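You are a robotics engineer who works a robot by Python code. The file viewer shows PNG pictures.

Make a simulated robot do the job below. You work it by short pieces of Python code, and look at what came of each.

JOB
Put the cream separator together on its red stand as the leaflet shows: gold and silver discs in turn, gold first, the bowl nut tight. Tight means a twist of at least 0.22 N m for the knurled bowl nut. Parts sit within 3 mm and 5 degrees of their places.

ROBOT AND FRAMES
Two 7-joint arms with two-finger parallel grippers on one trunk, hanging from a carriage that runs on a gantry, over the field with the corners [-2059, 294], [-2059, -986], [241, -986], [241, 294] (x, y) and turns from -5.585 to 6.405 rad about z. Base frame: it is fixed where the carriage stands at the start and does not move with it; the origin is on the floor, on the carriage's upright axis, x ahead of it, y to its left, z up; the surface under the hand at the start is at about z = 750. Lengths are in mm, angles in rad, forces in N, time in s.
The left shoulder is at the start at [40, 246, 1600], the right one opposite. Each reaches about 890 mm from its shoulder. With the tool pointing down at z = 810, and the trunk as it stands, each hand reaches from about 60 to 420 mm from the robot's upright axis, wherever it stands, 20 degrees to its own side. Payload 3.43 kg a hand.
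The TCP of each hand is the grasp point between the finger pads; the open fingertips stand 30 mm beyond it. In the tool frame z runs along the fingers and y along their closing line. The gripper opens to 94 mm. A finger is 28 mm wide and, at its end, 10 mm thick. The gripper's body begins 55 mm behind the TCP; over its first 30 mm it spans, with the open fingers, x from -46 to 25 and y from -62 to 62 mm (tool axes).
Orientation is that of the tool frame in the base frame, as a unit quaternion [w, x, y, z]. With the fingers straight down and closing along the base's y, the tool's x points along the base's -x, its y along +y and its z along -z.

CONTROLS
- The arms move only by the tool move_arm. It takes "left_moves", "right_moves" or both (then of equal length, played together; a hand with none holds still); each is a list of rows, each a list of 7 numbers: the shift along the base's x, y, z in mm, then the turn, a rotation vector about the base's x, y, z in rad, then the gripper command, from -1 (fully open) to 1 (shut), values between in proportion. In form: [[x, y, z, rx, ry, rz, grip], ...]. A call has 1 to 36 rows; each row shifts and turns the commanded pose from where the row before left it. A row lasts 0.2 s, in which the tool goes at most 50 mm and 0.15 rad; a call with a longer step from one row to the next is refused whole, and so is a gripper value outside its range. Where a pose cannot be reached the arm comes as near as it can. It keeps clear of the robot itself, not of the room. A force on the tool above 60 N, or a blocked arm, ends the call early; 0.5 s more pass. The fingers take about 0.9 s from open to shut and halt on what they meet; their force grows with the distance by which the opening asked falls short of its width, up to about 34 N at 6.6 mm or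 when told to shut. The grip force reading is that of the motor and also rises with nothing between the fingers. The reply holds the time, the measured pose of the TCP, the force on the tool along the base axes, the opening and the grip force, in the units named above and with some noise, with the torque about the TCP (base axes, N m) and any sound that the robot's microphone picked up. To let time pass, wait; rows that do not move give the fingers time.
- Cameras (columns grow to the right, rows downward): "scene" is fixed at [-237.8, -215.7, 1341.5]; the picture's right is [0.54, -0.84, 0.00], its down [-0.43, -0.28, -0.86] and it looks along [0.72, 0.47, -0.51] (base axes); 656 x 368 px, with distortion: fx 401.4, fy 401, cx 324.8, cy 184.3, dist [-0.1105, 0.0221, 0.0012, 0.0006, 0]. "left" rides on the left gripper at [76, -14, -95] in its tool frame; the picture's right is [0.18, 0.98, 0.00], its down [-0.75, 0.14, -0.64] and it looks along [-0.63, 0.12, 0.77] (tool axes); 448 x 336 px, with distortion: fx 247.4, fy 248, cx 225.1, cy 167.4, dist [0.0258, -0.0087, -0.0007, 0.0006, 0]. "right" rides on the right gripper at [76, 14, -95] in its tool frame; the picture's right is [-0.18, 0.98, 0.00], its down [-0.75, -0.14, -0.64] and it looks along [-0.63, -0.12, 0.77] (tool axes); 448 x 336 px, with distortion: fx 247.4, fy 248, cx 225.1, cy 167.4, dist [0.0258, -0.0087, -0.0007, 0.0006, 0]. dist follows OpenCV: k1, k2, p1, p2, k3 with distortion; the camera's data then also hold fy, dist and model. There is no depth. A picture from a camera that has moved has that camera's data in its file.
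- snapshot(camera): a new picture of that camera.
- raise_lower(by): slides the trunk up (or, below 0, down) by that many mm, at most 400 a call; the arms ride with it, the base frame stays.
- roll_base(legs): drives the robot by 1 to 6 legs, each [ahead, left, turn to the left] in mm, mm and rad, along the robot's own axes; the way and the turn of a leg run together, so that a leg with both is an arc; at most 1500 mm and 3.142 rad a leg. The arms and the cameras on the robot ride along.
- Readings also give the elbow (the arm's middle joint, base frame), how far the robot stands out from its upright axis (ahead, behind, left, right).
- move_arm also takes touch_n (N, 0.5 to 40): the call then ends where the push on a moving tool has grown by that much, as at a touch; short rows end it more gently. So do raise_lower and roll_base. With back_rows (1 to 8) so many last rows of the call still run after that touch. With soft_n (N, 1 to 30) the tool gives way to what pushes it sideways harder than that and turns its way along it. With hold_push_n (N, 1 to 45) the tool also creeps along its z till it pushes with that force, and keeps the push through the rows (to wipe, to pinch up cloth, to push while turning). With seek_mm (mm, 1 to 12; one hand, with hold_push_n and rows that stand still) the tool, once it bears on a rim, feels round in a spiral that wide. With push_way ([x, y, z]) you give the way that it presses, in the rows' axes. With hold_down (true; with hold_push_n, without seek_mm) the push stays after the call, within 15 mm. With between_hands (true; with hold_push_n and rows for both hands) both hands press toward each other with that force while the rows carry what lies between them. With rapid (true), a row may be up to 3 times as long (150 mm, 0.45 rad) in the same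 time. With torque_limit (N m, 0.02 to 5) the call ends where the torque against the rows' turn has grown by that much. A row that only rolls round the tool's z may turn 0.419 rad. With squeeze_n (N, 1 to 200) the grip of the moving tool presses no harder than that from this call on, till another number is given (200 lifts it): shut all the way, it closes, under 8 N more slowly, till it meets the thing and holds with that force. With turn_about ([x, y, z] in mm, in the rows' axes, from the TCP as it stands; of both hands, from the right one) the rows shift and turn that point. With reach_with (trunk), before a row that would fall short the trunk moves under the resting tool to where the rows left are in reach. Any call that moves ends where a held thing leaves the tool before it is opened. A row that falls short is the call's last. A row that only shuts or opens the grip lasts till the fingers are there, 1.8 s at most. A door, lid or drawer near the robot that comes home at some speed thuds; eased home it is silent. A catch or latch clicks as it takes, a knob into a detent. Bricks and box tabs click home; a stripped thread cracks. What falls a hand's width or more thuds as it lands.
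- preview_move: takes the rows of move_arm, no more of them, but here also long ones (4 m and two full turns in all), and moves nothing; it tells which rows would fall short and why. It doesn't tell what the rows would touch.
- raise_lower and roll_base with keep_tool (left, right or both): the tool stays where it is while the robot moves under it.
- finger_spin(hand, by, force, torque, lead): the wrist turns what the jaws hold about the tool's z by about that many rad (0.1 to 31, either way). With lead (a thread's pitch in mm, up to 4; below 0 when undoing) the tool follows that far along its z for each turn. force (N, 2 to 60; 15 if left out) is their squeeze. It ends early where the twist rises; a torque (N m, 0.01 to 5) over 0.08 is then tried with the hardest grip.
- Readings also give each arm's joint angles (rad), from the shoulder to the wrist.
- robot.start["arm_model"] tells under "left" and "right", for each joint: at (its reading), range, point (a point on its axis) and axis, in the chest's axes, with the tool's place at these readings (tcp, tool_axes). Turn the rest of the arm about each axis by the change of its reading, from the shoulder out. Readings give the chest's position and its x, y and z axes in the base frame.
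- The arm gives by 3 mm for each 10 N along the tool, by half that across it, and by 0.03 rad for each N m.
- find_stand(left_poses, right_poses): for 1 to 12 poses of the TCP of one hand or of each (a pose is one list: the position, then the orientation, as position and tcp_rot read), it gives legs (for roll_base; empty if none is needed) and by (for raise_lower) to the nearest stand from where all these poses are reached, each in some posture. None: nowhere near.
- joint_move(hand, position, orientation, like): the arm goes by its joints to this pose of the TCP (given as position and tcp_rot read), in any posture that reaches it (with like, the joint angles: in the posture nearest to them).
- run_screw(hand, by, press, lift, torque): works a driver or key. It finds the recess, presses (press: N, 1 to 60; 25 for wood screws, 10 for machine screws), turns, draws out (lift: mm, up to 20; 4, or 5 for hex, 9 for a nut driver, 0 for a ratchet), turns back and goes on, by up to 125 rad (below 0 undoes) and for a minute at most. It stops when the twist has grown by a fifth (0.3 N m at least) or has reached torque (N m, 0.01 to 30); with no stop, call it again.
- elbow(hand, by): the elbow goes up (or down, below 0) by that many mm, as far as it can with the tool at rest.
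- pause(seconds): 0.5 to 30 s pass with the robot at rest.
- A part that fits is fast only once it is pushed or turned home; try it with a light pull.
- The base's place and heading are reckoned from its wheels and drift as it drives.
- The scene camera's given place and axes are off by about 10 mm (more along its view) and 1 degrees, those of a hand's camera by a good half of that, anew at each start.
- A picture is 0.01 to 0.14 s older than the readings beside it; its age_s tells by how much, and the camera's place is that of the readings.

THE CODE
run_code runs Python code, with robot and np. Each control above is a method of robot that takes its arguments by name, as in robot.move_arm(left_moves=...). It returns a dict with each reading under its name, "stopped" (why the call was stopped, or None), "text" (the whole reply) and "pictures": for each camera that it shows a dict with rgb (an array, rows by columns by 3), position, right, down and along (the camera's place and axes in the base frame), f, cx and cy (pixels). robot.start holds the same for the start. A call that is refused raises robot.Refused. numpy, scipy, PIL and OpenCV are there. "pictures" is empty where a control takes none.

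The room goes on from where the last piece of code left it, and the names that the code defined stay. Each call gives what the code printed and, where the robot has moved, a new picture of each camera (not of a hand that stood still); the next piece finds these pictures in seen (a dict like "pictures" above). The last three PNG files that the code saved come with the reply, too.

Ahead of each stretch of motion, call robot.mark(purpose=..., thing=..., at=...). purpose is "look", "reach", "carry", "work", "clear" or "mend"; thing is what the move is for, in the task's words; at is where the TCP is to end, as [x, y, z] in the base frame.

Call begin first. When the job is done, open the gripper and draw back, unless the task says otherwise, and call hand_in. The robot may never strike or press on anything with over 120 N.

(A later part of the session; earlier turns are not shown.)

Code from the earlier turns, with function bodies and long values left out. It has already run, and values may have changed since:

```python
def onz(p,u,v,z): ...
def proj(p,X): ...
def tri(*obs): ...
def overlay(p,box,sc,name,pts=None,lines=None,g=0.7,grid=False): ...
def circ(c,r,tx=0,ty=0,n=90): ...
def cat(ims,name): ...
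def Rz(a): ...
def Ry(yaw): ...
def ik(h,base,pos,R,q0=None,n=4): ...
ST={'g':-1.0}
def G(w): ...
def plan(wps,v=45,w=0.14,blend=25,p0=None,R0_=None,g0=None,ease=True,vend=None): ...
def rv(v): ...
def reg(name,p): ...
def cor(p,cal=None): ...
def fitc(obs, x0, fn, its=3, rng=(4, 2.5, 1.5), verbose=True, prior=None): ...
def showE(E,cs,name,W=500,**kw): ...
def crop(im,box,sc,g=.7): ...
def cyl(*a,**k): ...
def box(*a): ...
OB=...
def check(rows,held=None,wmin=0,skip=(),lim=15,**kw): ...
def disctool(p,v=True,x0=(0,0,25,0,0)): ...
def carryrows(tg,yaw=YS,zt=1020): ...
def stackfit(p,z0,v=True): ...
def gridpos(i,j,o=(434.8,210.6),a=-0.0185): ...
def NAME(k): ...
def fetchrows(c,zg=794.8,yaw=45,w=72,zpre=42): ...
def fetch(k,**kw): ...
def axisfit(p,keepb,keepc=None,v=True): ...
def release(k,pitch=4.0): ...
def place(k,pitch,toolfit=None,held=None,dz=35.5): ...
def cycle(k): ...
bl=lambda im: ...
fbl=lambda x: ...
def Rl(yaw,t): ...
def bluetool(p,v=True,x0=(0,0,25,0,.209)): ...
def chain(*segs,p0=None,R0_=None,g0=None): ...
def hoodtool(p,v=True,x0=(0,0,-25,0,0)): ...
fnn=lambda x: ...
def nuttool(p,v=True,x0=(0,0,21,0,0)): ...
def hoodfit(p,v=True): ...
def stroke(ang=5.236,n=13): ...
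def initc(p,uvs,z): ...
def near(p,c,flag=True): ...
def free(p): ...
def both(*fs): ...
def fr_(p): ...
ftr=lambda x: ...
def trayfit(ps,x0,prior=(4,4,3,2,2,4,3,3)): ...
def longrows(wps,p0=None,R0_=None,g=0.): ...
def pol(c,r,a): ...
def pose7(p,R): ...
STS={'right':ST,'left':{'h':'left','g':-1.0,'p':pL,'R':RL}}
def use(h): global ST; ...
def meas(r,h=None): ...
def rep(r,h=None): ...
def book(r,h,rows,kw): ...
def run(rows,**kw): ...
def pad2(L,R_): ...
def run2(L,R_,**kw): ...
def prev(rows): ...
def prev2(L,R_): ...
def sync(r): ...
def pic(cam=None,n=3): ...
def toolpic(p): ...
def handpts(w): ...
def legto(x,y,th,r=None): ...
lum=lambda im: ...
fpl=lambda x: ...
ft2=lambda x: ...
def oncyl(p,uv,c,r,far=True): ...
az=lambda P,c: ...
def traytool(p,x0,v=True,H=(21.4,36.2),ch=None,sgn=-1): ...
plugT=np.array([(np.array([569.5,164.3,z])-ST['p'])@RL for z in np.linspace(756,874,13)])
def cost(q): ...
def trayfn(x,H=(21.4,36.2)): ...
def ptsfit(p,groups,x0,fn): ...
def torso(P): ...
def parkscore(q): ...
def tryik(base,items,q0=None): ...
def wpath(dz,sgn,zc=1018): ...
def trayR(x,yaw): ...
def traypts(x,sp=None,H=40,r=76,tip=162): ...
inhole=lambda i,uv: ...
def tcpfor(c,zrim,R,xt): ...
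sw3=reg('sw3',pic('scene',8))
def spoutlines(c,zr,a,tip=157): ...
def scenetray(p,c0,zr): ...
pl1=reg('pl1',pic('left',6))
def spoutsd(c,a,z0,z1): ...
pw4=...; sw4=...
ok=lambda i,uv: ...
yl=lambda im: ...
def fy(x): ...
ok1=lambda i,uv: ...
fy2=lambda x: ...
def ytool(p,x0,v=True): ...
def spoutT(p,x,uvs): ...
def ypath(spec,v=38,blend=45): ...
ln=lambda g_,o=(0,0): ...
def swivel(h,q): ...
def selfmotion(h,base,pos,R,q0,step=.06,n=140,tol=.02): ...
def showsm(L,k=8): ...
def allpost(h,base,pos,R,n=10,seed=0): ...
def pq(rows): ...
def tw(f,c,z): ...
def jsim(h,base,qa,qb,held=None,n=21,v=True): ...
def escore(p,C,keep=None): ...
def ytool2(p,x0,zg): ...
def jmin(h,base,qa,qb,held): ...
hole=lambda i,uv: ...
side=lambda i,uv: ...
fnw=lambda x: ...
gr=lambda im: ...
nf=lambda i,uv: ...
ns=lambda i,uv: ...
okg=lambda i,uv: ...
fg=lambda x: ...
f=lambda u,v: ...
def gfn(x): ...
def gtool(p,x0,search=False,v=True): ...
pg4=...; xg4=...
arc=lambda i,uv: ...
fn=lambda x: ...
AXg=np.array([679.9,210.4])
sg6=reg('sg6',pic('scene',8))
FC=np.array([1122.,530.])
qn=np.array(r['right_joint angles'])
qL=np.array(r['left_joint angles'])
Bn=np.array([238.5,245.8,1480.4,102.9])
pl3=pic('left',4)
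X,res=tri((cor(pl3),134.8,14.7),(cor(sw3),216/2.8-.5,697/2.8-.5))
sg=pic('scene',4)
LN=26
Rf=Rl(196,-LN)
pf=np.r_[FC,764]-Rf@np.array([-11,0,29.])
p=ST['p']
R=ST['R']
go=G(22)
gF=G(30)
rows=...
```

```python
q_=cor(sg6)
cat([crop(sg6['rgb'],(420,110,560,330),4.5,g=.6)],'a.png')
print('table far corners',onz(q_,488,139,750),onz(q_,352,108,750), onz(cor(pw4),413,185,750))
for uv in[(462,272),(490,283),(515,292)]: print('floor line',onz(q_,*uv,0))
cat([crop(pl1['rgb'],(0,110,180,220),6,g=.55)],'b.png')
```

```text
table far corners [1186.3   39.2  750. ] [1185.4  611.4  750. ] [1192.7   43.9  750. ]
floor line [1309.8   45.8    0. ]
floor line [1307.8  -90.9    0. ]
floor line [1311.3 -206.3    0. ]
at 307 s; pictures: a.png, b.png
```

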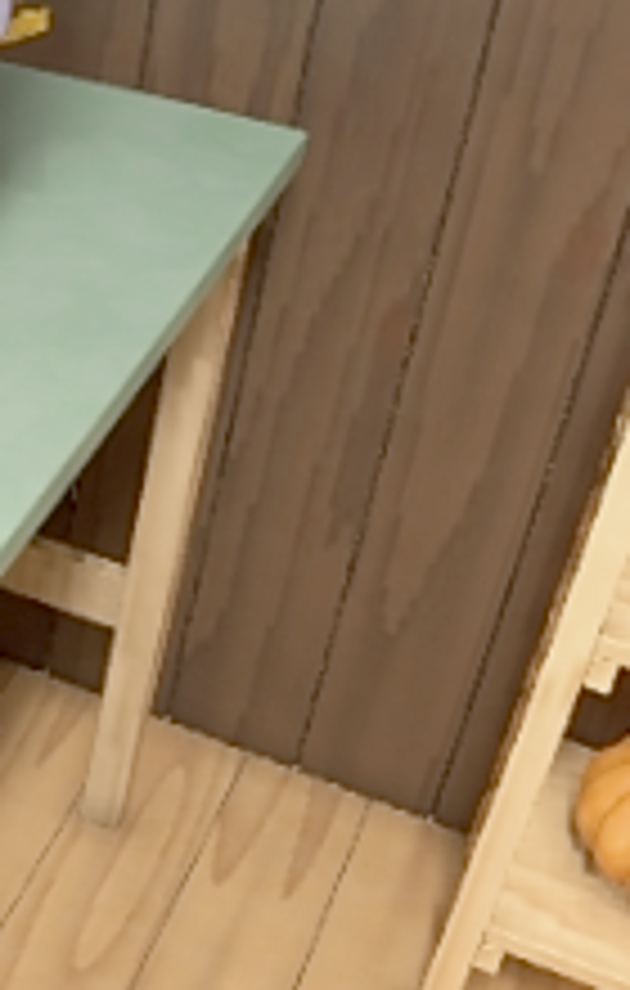

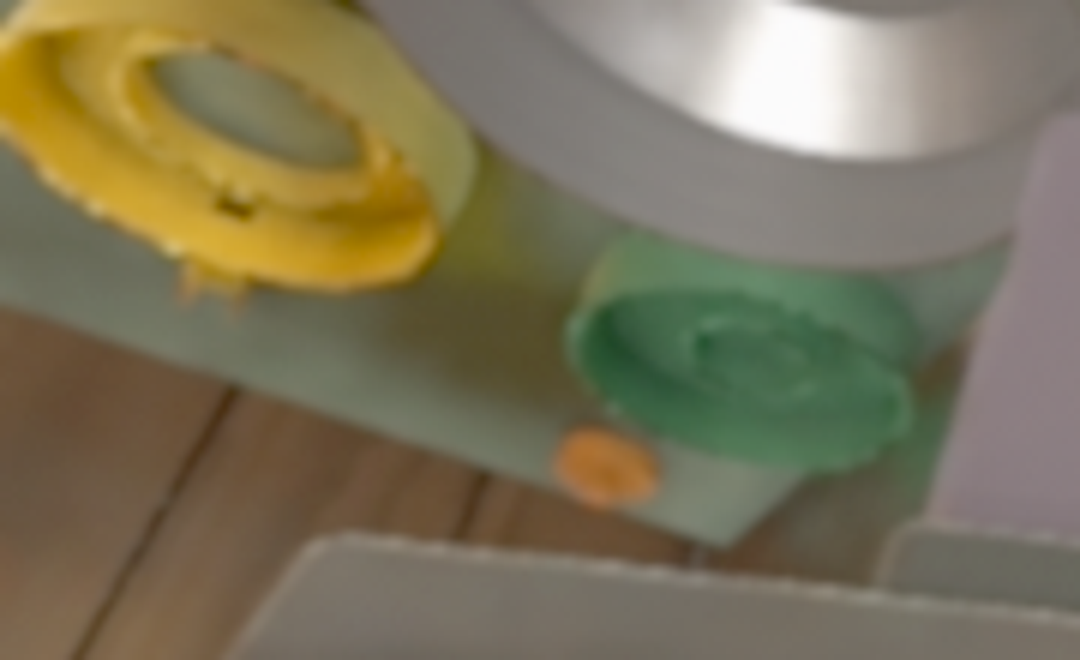

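```python
OB['wall2']=box((1290,-900,0),(1400,700,2500))
if prev(rows):
    robot.mark(purpose='reach',thing='orange float',at=pf.round(1).tolist())
    r=run(rows)
    pf1=reg('pf1',pic('right',6)); sf1=reg('sf1',pic('scene',8))
    overlay(pf1,(0,0,448,260),2.6,'b.png',lines=[proj(cor(pf1),circ((*FC,760),24))])
    cat([crop(sf1['rgb'],(335,75,435,175),10,g=.9)],'a.png')
```

```text
every row is in reach
r t 311.4 stop None tcp [1106.9  525.3  995.1] yaw -164.1 zax [0.418, 0.119, -0.9] F [0.2, -0.2, 1.0] T [-0.01, 0.0, -0.01] w 30.4 gf 0.0 q [-0.15, 1.52, -1.22, 0.87, -0.14, 0.2, -0.18] elbow [797.7, 414.6, 1430.8] chest 1480.5
  err [-0.9  0.1  0.5] [-0.0012, 0.007, -0.0041]
at 311 s; pictures: scene, right, b.png, a.png
```

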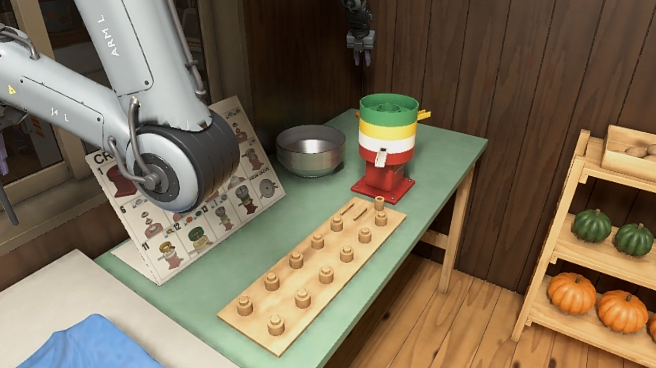

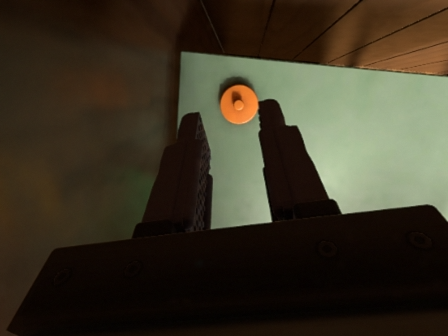

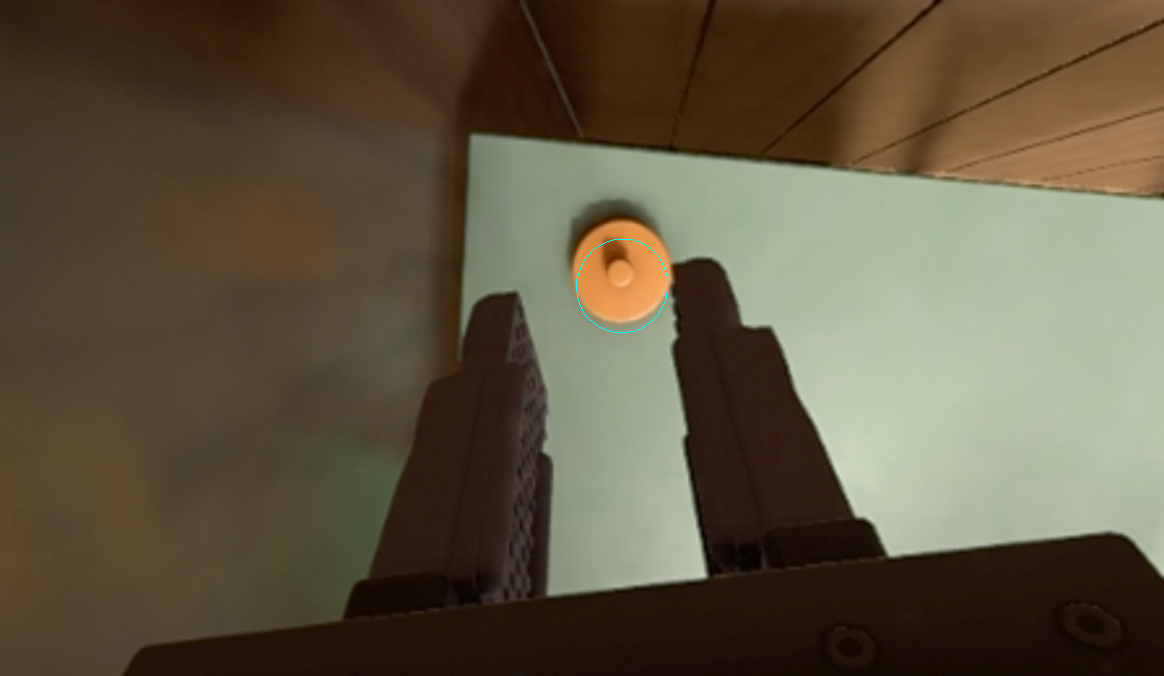

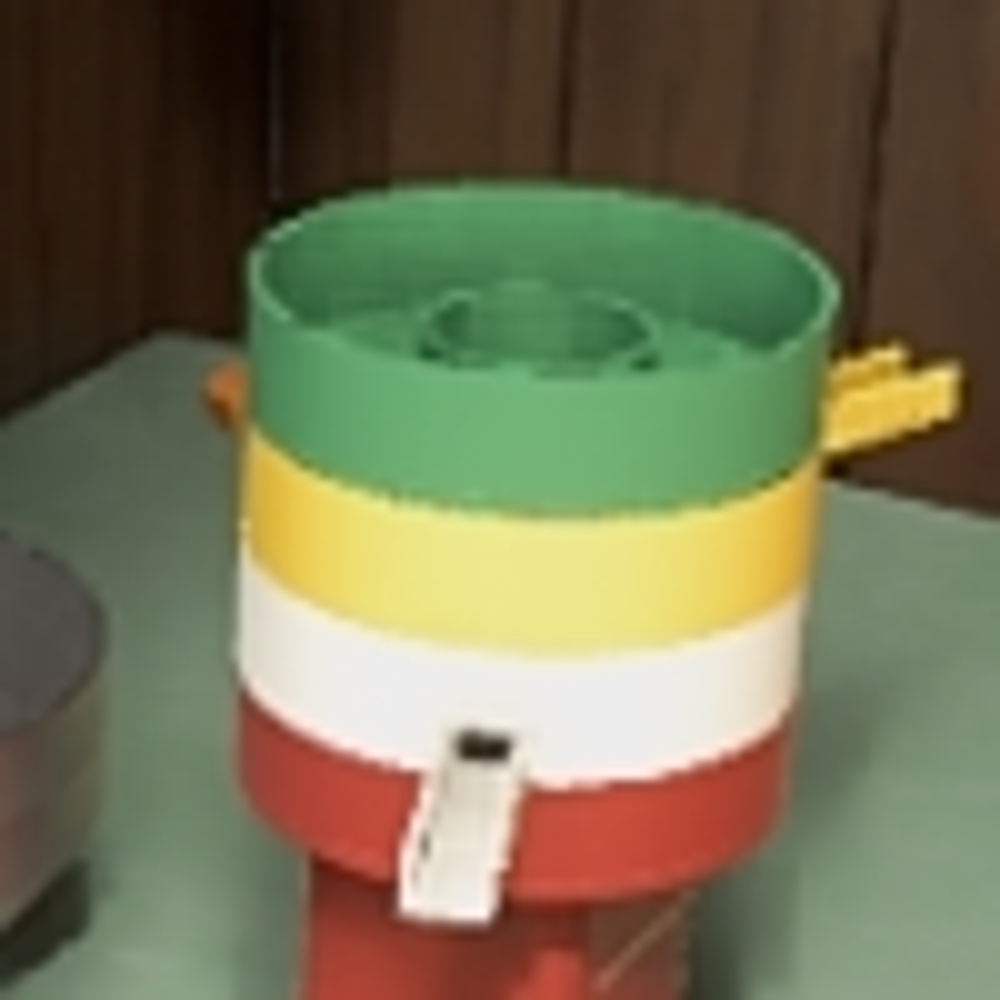

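```python
r=sync(robot.raise_lower(by=-150))
pf2=reg('pf2',pic('right',6))
cat([crop(pf2['rgb'],(170,20,310,160),6,g=.8)],'b.png')
```

```text
r t 313.8 stop None tcp [1107.   524.7  844.4] yaw -164.3 zax [0.418, 0.119, -0.901] F [-0.4, 0.0, 0.1] T [0.0, -0.05, -0.03] w 30.4 gf 0.2 q [-0.15, 1.52, -1.23, 0.87, -0.14, 0.19, -0.18] elbow [798.0, 417.6, 1282.8] chest 1331.9
l t 313.8 stop None tcp [-93.9 511.9 945. ] yaw 102.3 zax [-0.061, 0.25, -0.966] F [-0.2, -0.2, -0.8] T [-0.03, -0.01, 0.03] w 22.1 gf 33.6 q [-0.39, -0.0, 0.04, 2.39, 0.1, -1.74, -0.14] elbow [10.2, 137.0, 1006.6] chest 1331.9
  base [236.6, 246.2, 1.796]
at 314 s; pictures: scene, right, left, b.png
```

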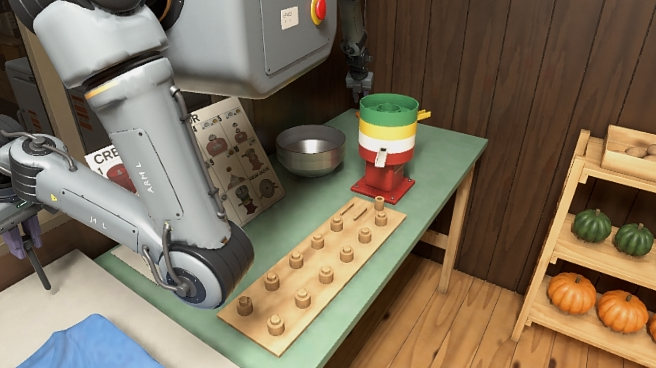

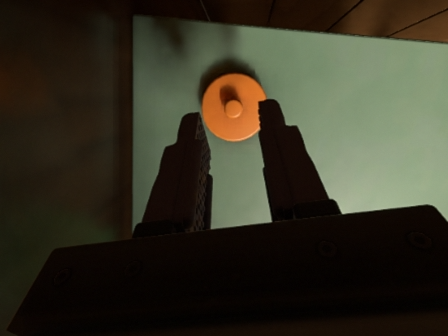

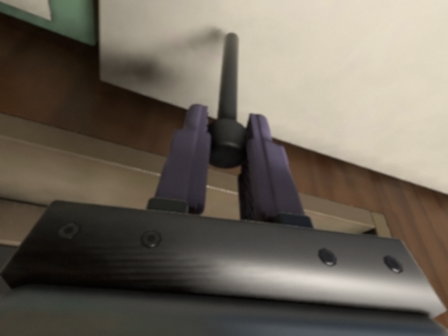

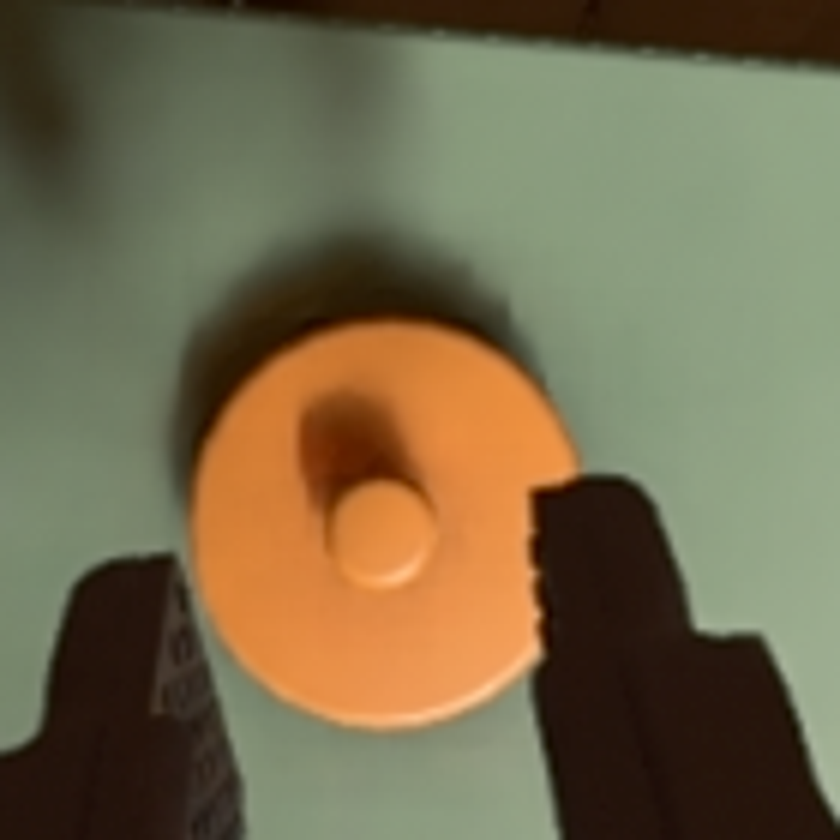

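```python
og=lambda im:im[...,0]-im[...,1]
ff=lambda x:[((x[0],x[1],x[2]),x[3]),((x[0],x[1],x[4]),x[5])]
f6=lambda u,v:(170+u/6-.5,20+v/6-.5)
c_,r_=initc(pf2,[f6(*a) for a in[(192,520),(390,318),(380,729),(560,425)]],762); print(c_,r_)
kk=lambda i,uv:uv[0]<256 or uv[1]<96
xf,E=fitc([(pf2,0,dict(keep=kk,pol=-1,ch=lambda im:im[...,0])),(pf1,0,dict(keep=lambda i,uv:uv[0]<255,pol=-1,ch=lambda im:im[...,0])),(pf2,1,dict(pol=-1,ch=lambda im:im[...,0],thr=2)),(pf1,1,dict(pol=-1,ch=lambda im:im[...,0],thr=2))],[*c_,762,r_,775,6],ff,rng=(3,1.5,1.2),prior=[5,5,6,2,6,1])
showE(E,ff(xf),'b.png',W=520,g=.8)
C=[circ((*xf[:2],750),xf[3]),circ(*ff(xf)[0]),circ(*ff(xf)[1])]
cat([overlay(sw4,(350,105,374,125),24,None,lines=[proj(cor(sw4),c) for c in C]),overlay(sw4,(350,105,374,125),24,None)],'a.png')
```

```text
[1128.7  530.7] 25.357090459559394
[1128.655, 530.889, 760.329, 25.422, 773.863, 6.161] n [59, 60, 72, 72] mad 0.20
at 314 s; pictures: b.png, a.png
```

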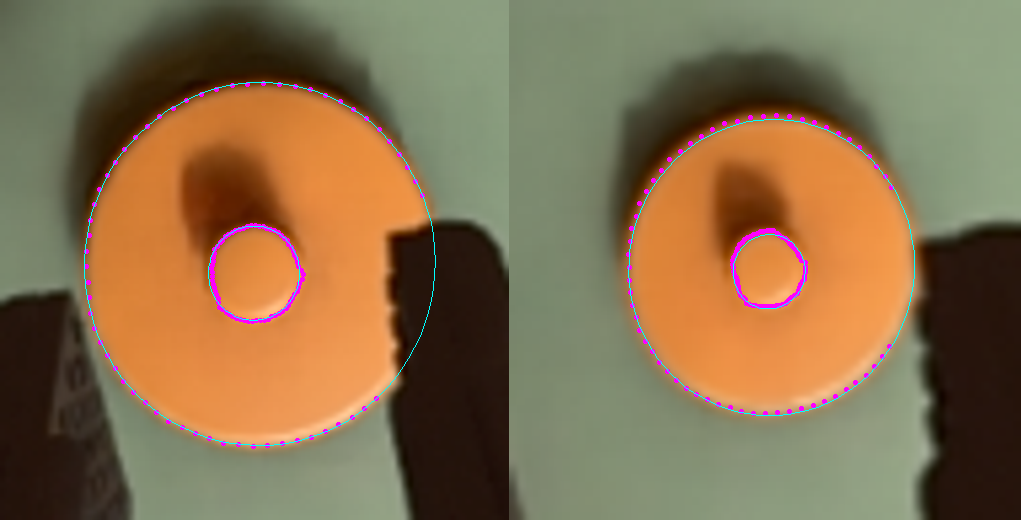

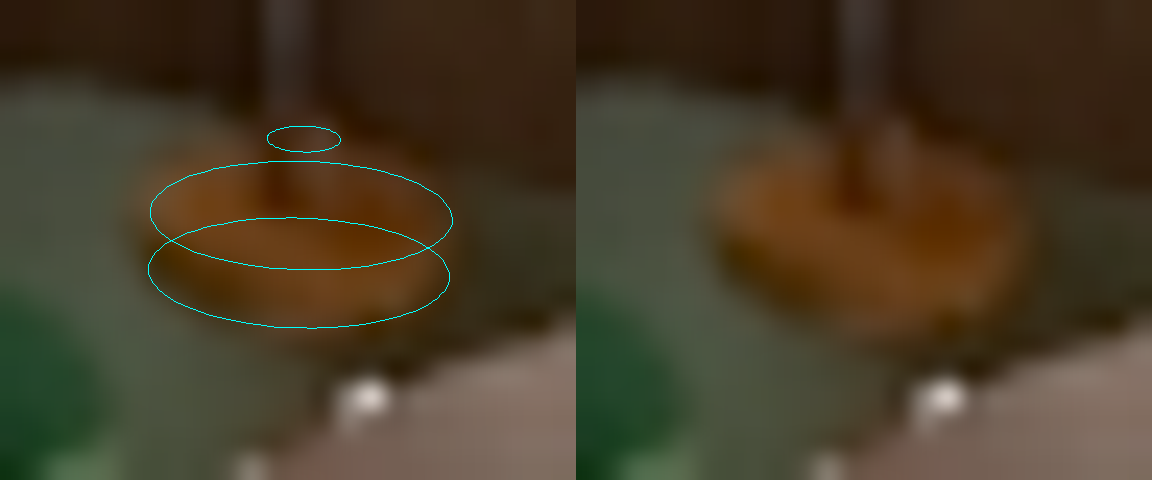

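```python
FC=np.array([1128.7,530.8]); OB['float']=cyl(FC,25.6,750,763); OB['knob']=cyl(FC,6.5,763,778)
Rf=Rl(196,-25.5); u=np.array([np.cos(np.radians(16)),np.sin(np.radians(16))]); pf=np.r_[FC-4.5*u,798.5]; g26=G(26)
rows=plan([(pf+[0,0,22],Rf,g26),(pf+[0,0,8],Rf,g26)],v=16,blend=6); rowsb=[[0,0,-4,0,0,0,g26],[0,0,-2.5,0,0,0,g26],[0,0,-1.5,0,0,0,g26]]
print(pf,len(rows),check(rows+rowsb,lim=10))
if prev(rows+rowsb):
    r=run(rows+rowsb,touch_n=2.5)
    pf3=reg('pf3',pic('right',6))
    overlay(pf3,(150,20,320,190),5.5,'b.png',lines=[proj(cor(pf3),circ(*c)) for c in[((*FC,762.5),25.4),((*FC,777),6.3)]],g=.7)
```

```text
('finger', 'float') (2.4, 7, [1124.0, 530.0, 798.0])
    ('finger', 'knob') (6.5, 4, [1124.0, 530.0, 809.0])
[1124.4  529.6  798.5] 4 2.4
every row is in reach
r t 316.6 stop None tcp [1124.3  529.6  798.6] yaw -163.8 zax [0.414, 0.12, -0.902] F [0.3, 0.5, -0.8] T [-0.02, 0.0, 0.02] w 26.5 gf 0.0 q [0.08, 1.19, -1.28, 0.31, -0.25, 0.39, -0.41] elbow [762.9, 423.4, 1178.3] chest 1328.8
  err [-0.3  0.1  0.2] [-0.0011, -0.0018, 0.007]
at 317 s; pictures: scene, right, b.png
```

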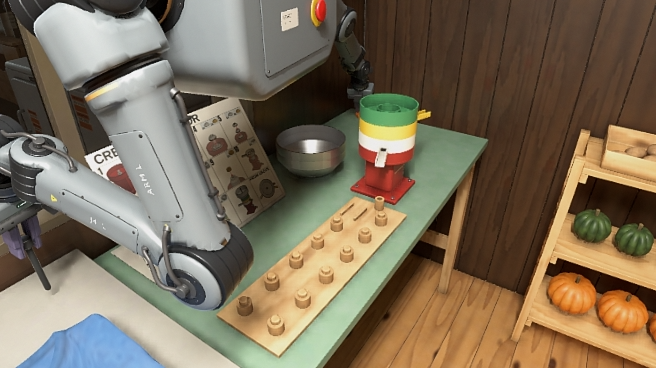

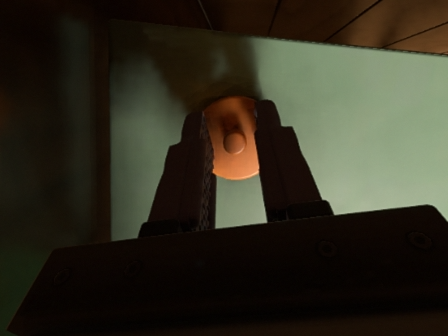

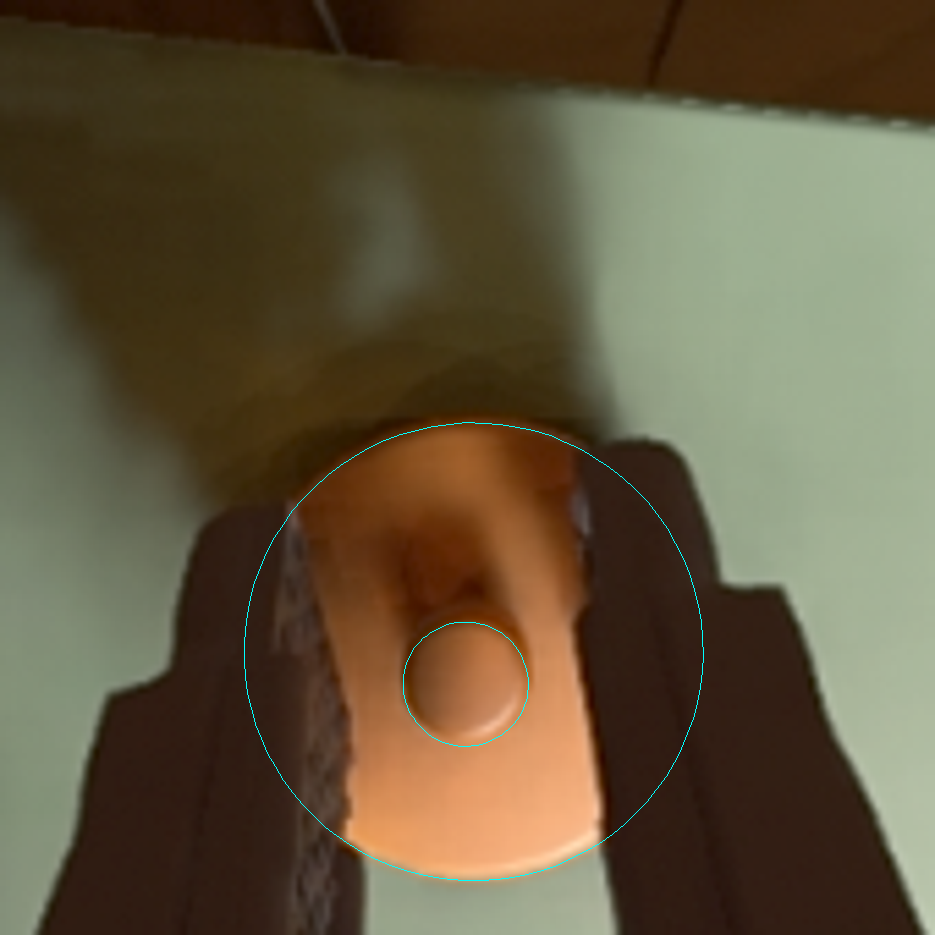

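```python
r=run([[0,0,0,0,0,0,1.]],squeeze_n=20)
pf4=reg('pf4',pic('right',6))
overlay(pf4,(150,20,320,190),5.5,'b.png',lines=[proj(cor(pf4),circ(*c)) for c in[((*FC,762.5),25.4),((*FC,777),6.3)]],g=.6)
```

```text
r t 318.0 stop None tcp [1124.3  529.6  798.7] yaw -163.7 zax [0.415, 0.12, -0.902] F [-0.2, -0.1, -0.3] T [0.0, 0.0, -0.01] w 12.4 gf 18.1 q [0.07, 1.19, -1.28, 0.31, -0.25, 0.39, -0.41] elbow [762.9, 423.4, 1178.3] chest 1328.8
  err [-0.  -0.1  0.2] [-0.0007, -0.0011, 0.0034]
at 318 s; pictures: scene, right, b.png
```

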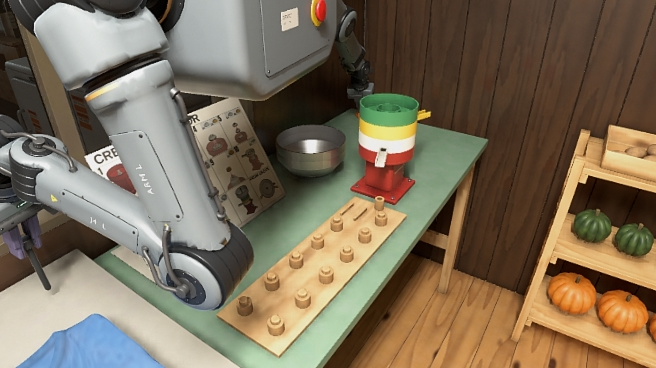

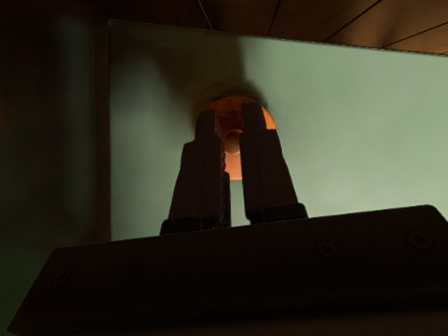

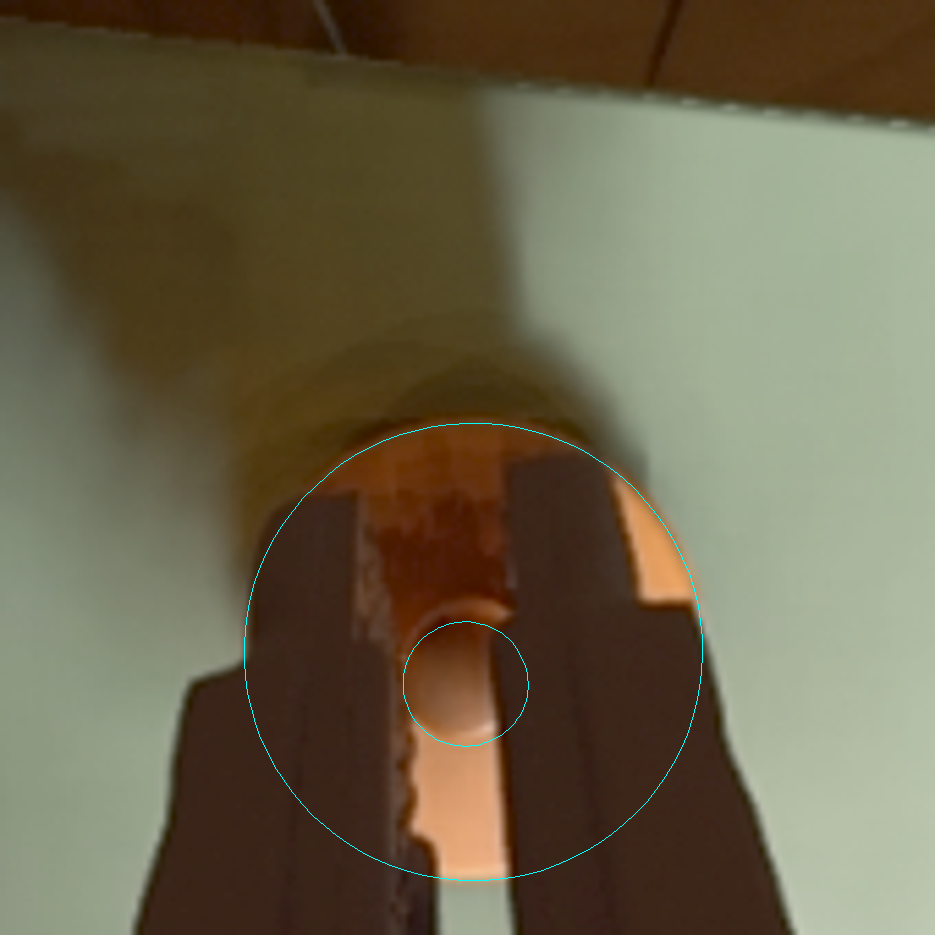

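```python
FT=ST['R'].T@(np.r_[FC+[.2,0],762.5]-ST['p']); FN=ST['R'].T@np.array([0,0,1.]); RF0=ST['R'].copy(); print(FT,FN)
heldF=np.vstack([(circ((0,0,z),25.6,n=24))@ST['R']+FT for z in(0,-12.5)])
OB.pop('float'); OB.pop('knob')
robot.mark(purpose='carry',thing='orange float',at=[677,213,1018])
r=sync(robot.raise_lower(by=230))
pf5=reg('pf5',pic('right',6))
T=toolpic(pf5); Cn=circ((0,0,0),25.4)@RF0+FT; Ck=circ((0,0,14.5),6.3)@RF0+FT
overlay(T,(150,20,320,190),5.5,'b.png',lines=[proj(cor(T),c) for c in(Cn,Ck)],g=.6)
Bn=np.r_[r['chest position'],np.degrees(r['robot x, y, heading'][2])]
for dy in(0,-20,-40,-60):
    R=Rz(np.radians(dy))@RF0; o=[]
    for z in(1030,981.5):
        p=np.r_[AXg,z]-R@FT; e,m,q,el=ik('right',Bn,p,R,q0=qn,n=1); o.append((round(float(e),1),round(float(m),2),np.round(q,2).tolist(),el.round().tolist()))
    print(dy,o)
```

```text
[-11.3   0.1  34.7] [ 0.4  0.  -0.9]
r t 321.4 stop None tcp [1124.2  530.4 1028.6] yaw -163.6 zax [0.414, 0.122, -0.902] F [-0.3, 0.2, -0.2] T [0.04, -0.02, 0.01] w 12.4 gf 18.4 q [0.09, 1.19, -1.38, 0.32, -0.2, 0.4, -0.33] elbow [761.6, 423.2, 1406.1] chest 1561.6
l t 321.4 stop None tcp [ -94.5  512.  1174. ] yaw 102.4 zax [-0.06, 0.25, -0.966] F [1.1, 0.4, 0.5] T [0.02, 0.0, -0.04] w 22.1 gf 34.5 q [-0.39, 0.0, 0.04, 2.39, 0.11, -1.74, -0.14] elbow [12.7, 136.0, 1233.0] chest 1561.6
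  base [236.6, 246.2, 1.796]
0 [(0.0, 0.06, [-0.88, 1.17, -1.37, 2.1, 1.4, -0.88, -1.15], [788.0, 290.0, 1454.0]), (0.0, 0.21, [-0.67, 1.12, -1.52, 1.95, 1.25, -0.95, -0.96], [777.0, 301.0, 1423.0])]
-20 [(0.0, 0.29, [-0.54, 1.29, -1.68, 2.17, 1.17, -1.09, -0.55], [792.0, 346.0, 1456.0]), (0.0, 0.48, [-0.43, 1.24, -1.68, 2.03, 0.87, -1.11, -0.29], [785.0, 350.0, 1436.0])]
-40 [(0.0, 0.28, [-0.37, 1.46, -1.63, 2.23, 0.33, -1.11, 0.45], [800.0, 390.0, 1499.0]), (0.0, 0.43, [-0.33, 1.36, -1.58, 2.09, 0.13, -1.08, 0.6], [793.0, 380.0, 1465.0])]
-60 [(0.0, 0.28, [-0.29, 1.53, -1.54, 2.23, -0.2, -0.93, 1.17], [800.0, 405.0, 1519.0]), (0.0, 0.43, [-0.28, 1.41, -1.5, 2.08, -0.27, -0.9, 1.19], [795.0, 393.0, 1478.0])]
at 321 s; pictures: scene, right, left, b.png
```

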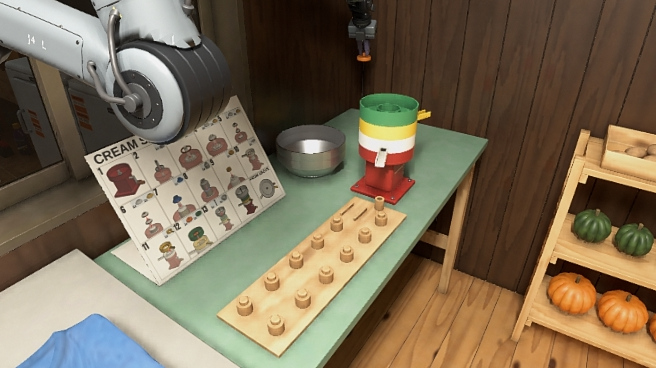

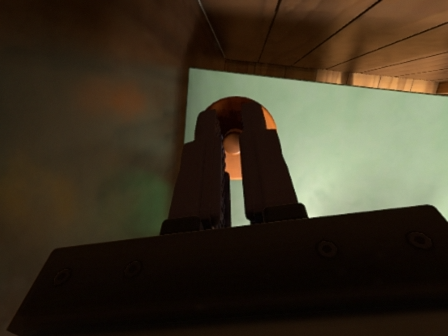

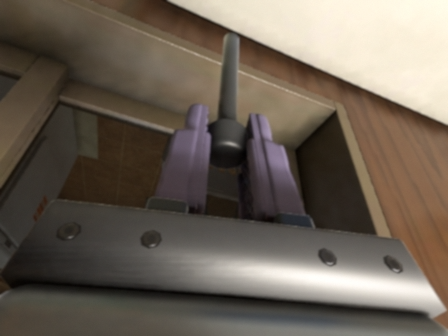

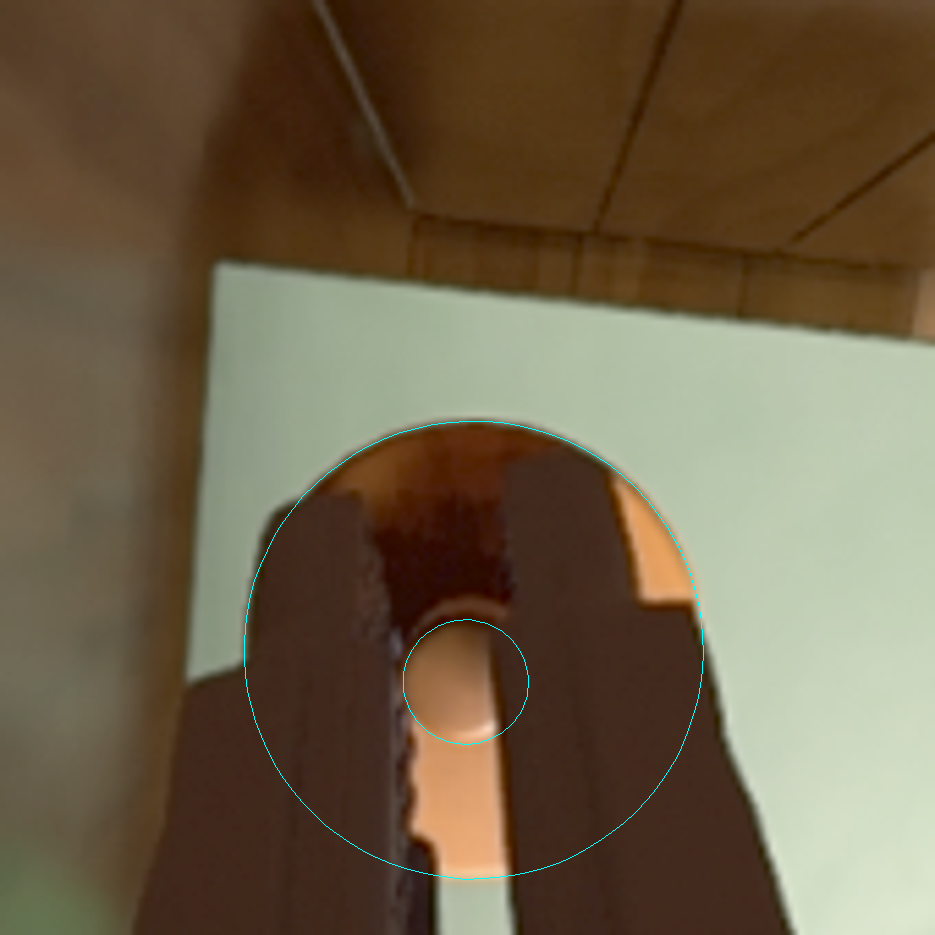

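```python
Rp=Rz(np.radians(-35))@RF0; Rm=Rz(np.radians(-25))@RF0
ft=lambda c,z,R:np.r_[c[:2],z]-R@FT
W=[(ft(AXg+[110,85],1040,Rm),Rm,1.),(ft(AXg+[8,6],1036,Rp),Rp,1.),(ft(AXg,1008,Rp),Rp,1.)]
rows=plan(W,v=42,blend=22); print(len(rows),check(rows,held=heldF,wmin=12,lim=25))
if pq(rows+[[0,0,-13,0,0,0,1.]]*2)=='OK' and prev(rows):
    r=run(rows)
    pf6=reg('pf6',pic('right',6)); sf6=reg('sf6',pic('scene',8))
    C=[circ((*AXg,1000.6),75.3),circ((*AXg,986.4),31.06),circ((*AXg,986.4),28.08),circ((0,0,0),25.4)@RF0@ST['R'].T+ST['p']+ST['R']@FT]
    overlay(pf6,(60,0,400,260),3.2,'b.png',lines=[proj(cor(pf6),c) for c in C],g=.6)
    cat([crop(sf6['rgb'],(345,60,435,150),10,g=.9)],'a.png')
```

```text
('held', 'gin') (8.8, 15, [675.0, 212.0, 1044.0])
    ('held', 'green') (19.4, 14, [710.0, 238.0, 1069.0])
15 8.8
every row is in reach
r t 324.9 stop None tcp [ 675.2  211.9 1044.4] yaw 161.3 zax [0.41, -0.14, -0.901] F [0.1, 0.0, 0.5] T [0.0, 0.01, -0.01] w 12.3 gf 18.1 q [-0.57, 1.39, -1.43, 2.17, 0.43, -1.12, 0.25] elbow [800.5, 366.6, 1480.3] chest 1561.2
  err [-0.4 -0.4  0.6] [-0.0015, -0.0046, -0.0014]
at 325 s; pictures: scene, right, b.png, a.png
```

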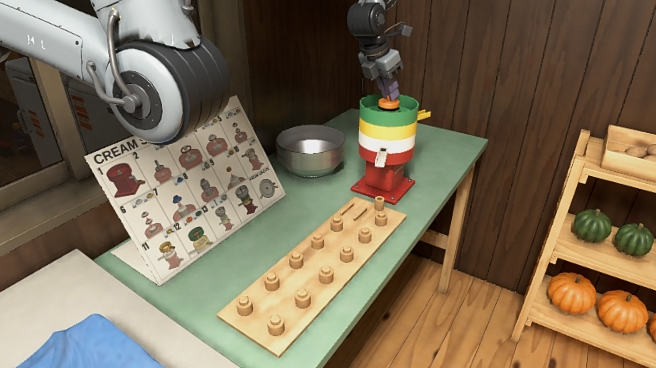

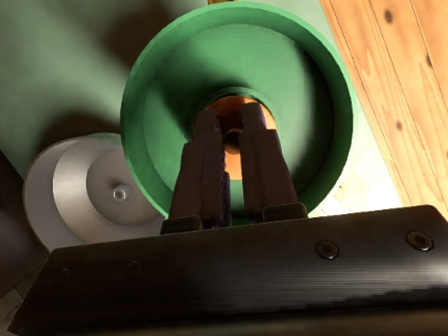

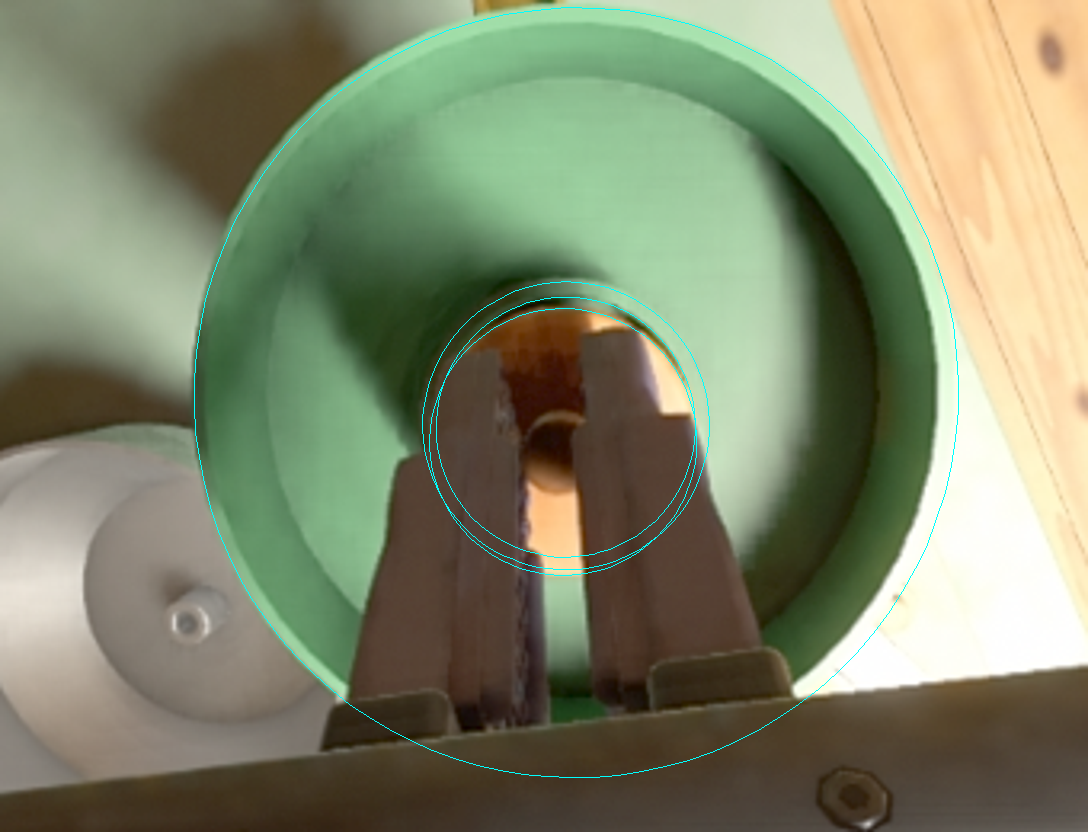

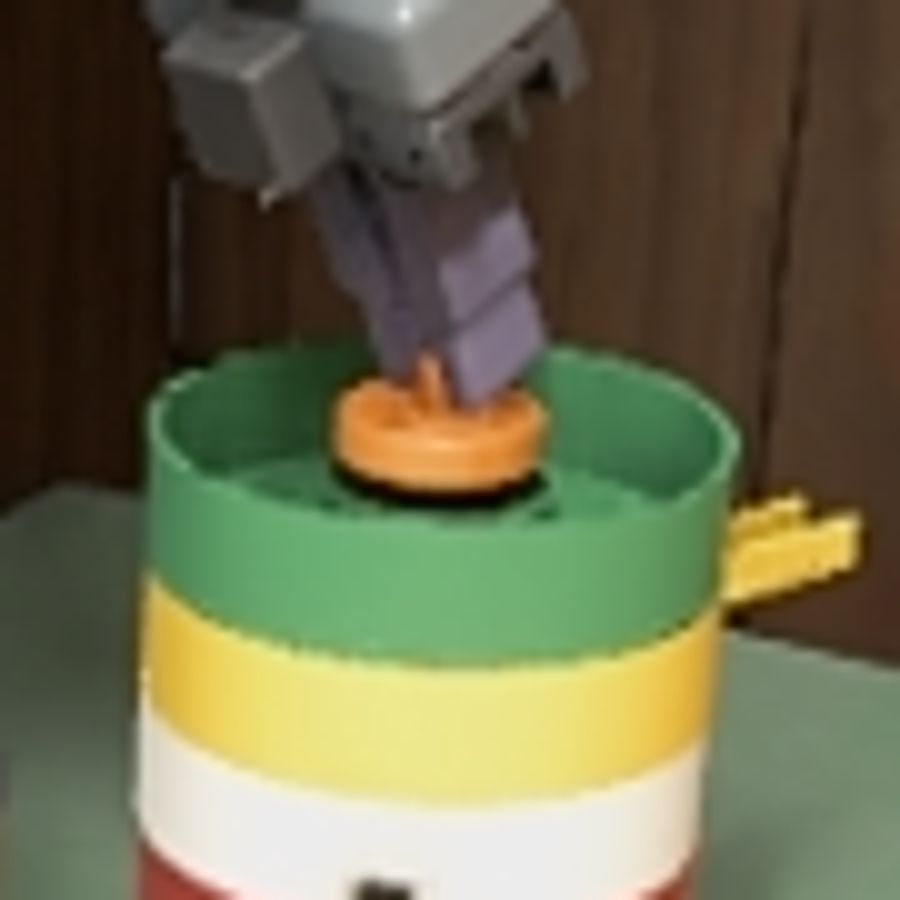

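```python
kp=lambda i,uv:uv[1]<200
fn=lambda x:[(x[:3],75.3),(x[:3],72.4),((x[0],x[1],x[2]-32.2),72.4)]
x,E=fitc([(pf6,0,dict(keep=kp)),(pf6,1,dict(keep=kp)),(pf6,2,dict(keep=lambda i,uv:uv[1]<150,thr=2))],[*AXg,1000.6],fn,rng=(2.5,1.5,1.2),prior=[3,3,3])
showE(E,fn(x),'a.png',W=800)
cf=ST['p']+ST['R']@FT; print('float',cf,np.round(ST['R']@FN,3).tolist())
d=x[:2]-cf[:2]; print(d); ZG=x[2]
if np.linalg.norm(d)<3:
    dz=cf[2]-12.5-(ZG-32.2); print('to floor',dz)
    rows=[[d[0],d[1],-5,0,0,0,1.],[0,0,-8,0,0,0,1.],[0,0,-(dz-13-4),0,0,0,1.]]+[[0,0,-1.5,0,0,0,1.]]*6
    if prev(rows):
        r=run(rows,touch_n=2.5)
        pf7=reg('pf7',pic('right',6)); sf7=reg('sf7',pic('scene',8)); cf=ST['p']+ST['R']@FT; print('float',cf)
        overlay(pf7,(130,20,340,220),4.5,'b.png',g=.6)
```

```text
[681.045, 210.692, 1000.241] n [42, 47, 34] mad 0.09
float [ 679.8  210.2 1008.2] [-0.002, 0.001, 1.0]
[1.2 0.5]
to floor 27.701880003647375
every row is in reach
r t 326.9 stop stopped in row 5 (right hand): the force on the tool changed by as much as was asked; the  tcp [ 675.7  212.7 1019.7] yaw 161.3 zax [0.412, -0.14, -0.9] F [0.6, 0.2, 0.8] T [-0.03, -0.03, 0.02] w 12.3 gf 17.6 q [-0.56, 1.34, -1.38, 2.09, 0.31, -1.11, 0.32] elbow [794.0, 354.7, 1463.3] chest 1561.1
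  err [-0.7  0.3  8. ] [-0.0, -0.002, -0.0]
float [680.4 211.  983.5]
at 327 s; pictures: scene, right, a.png, b.png
```

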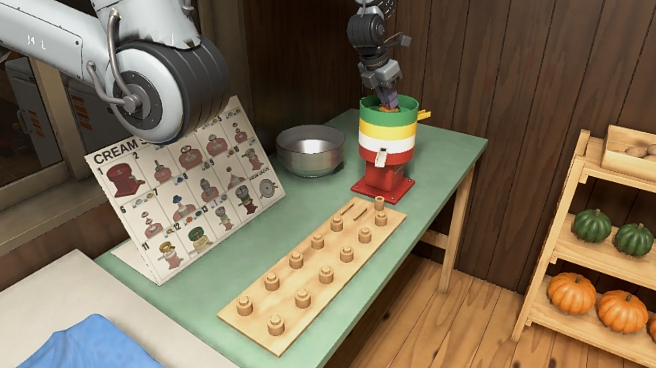

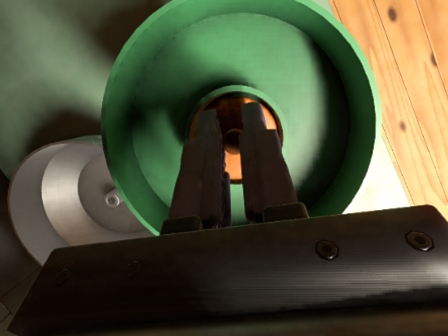

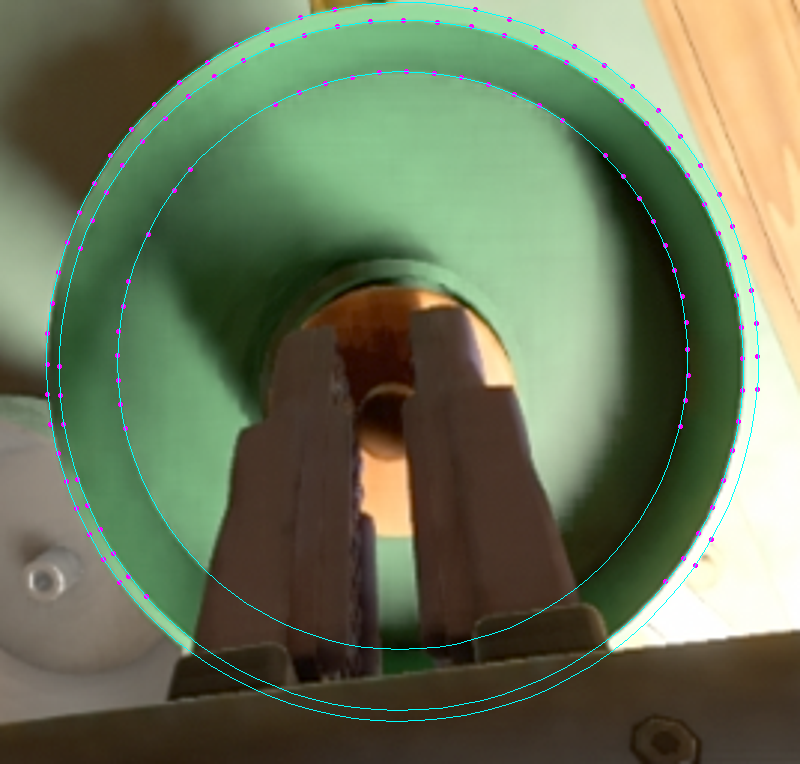

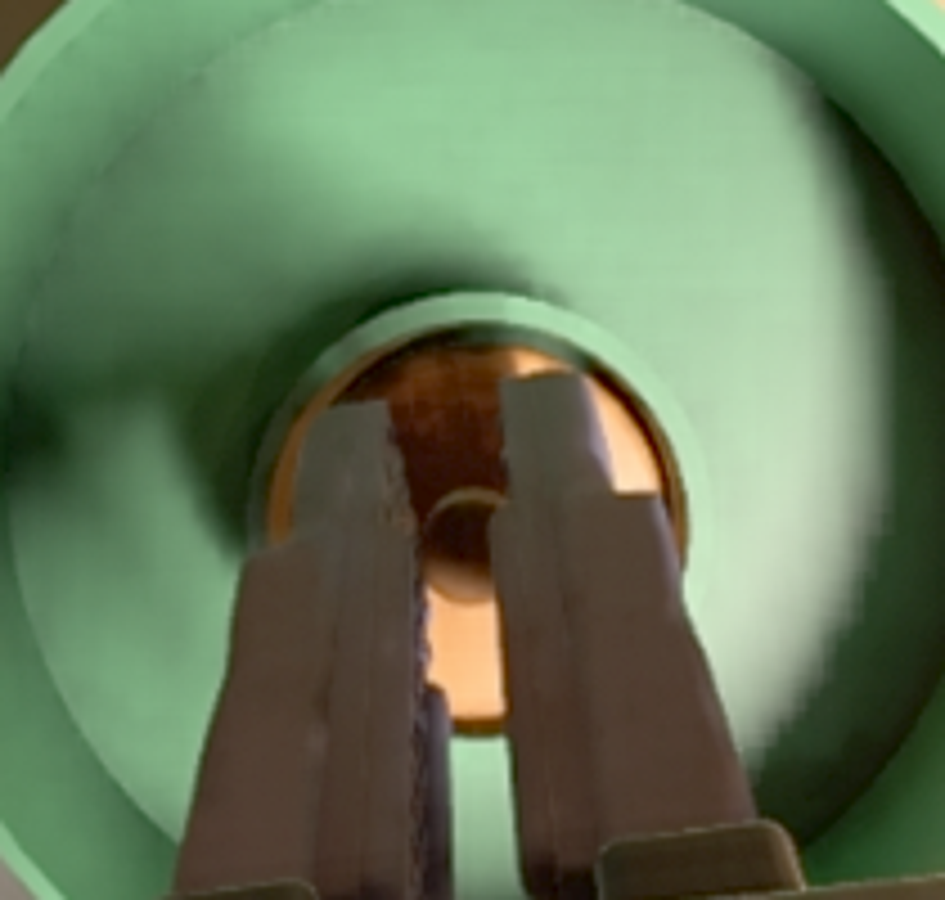

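```python
T=toolpic(pg4); nn=rv([xg4[3],xg4[4],0])[:,2]
fn=lambda y:[(xg4[:3]+y[0]*nn,28.08,xg4[3],xg4[4]),(xg4[:3]+y[1]*nn,72.4,xg4[3],xg4[4]),(xg4[:3]+y[2]*nn,31.06,xg4[3],xg4[4])]
y,E=fitc([(T,0,dict(keep=lambda i,uv:near(T,xg4,False)(i,uv) and uv[1]>128,thr=1.5)),(T,1,dict(keep=lambda i,uv:uv[0]<172 and uv[1]>140,thr=1.5)),(T,2,dict(keep=lambda i,uv:near(T,xg4)(i,uv),thr=1.5))],[30.5,31,31],fn,rng=(3,2,1.5),prior=[4,4,4])
showE(E,fn(y),'a.png',W=900)
```

```text
[32.246, 32.134, 32.208] n [33, 21, 30] mad 0.17
at 327 s; pictures: a.png
```

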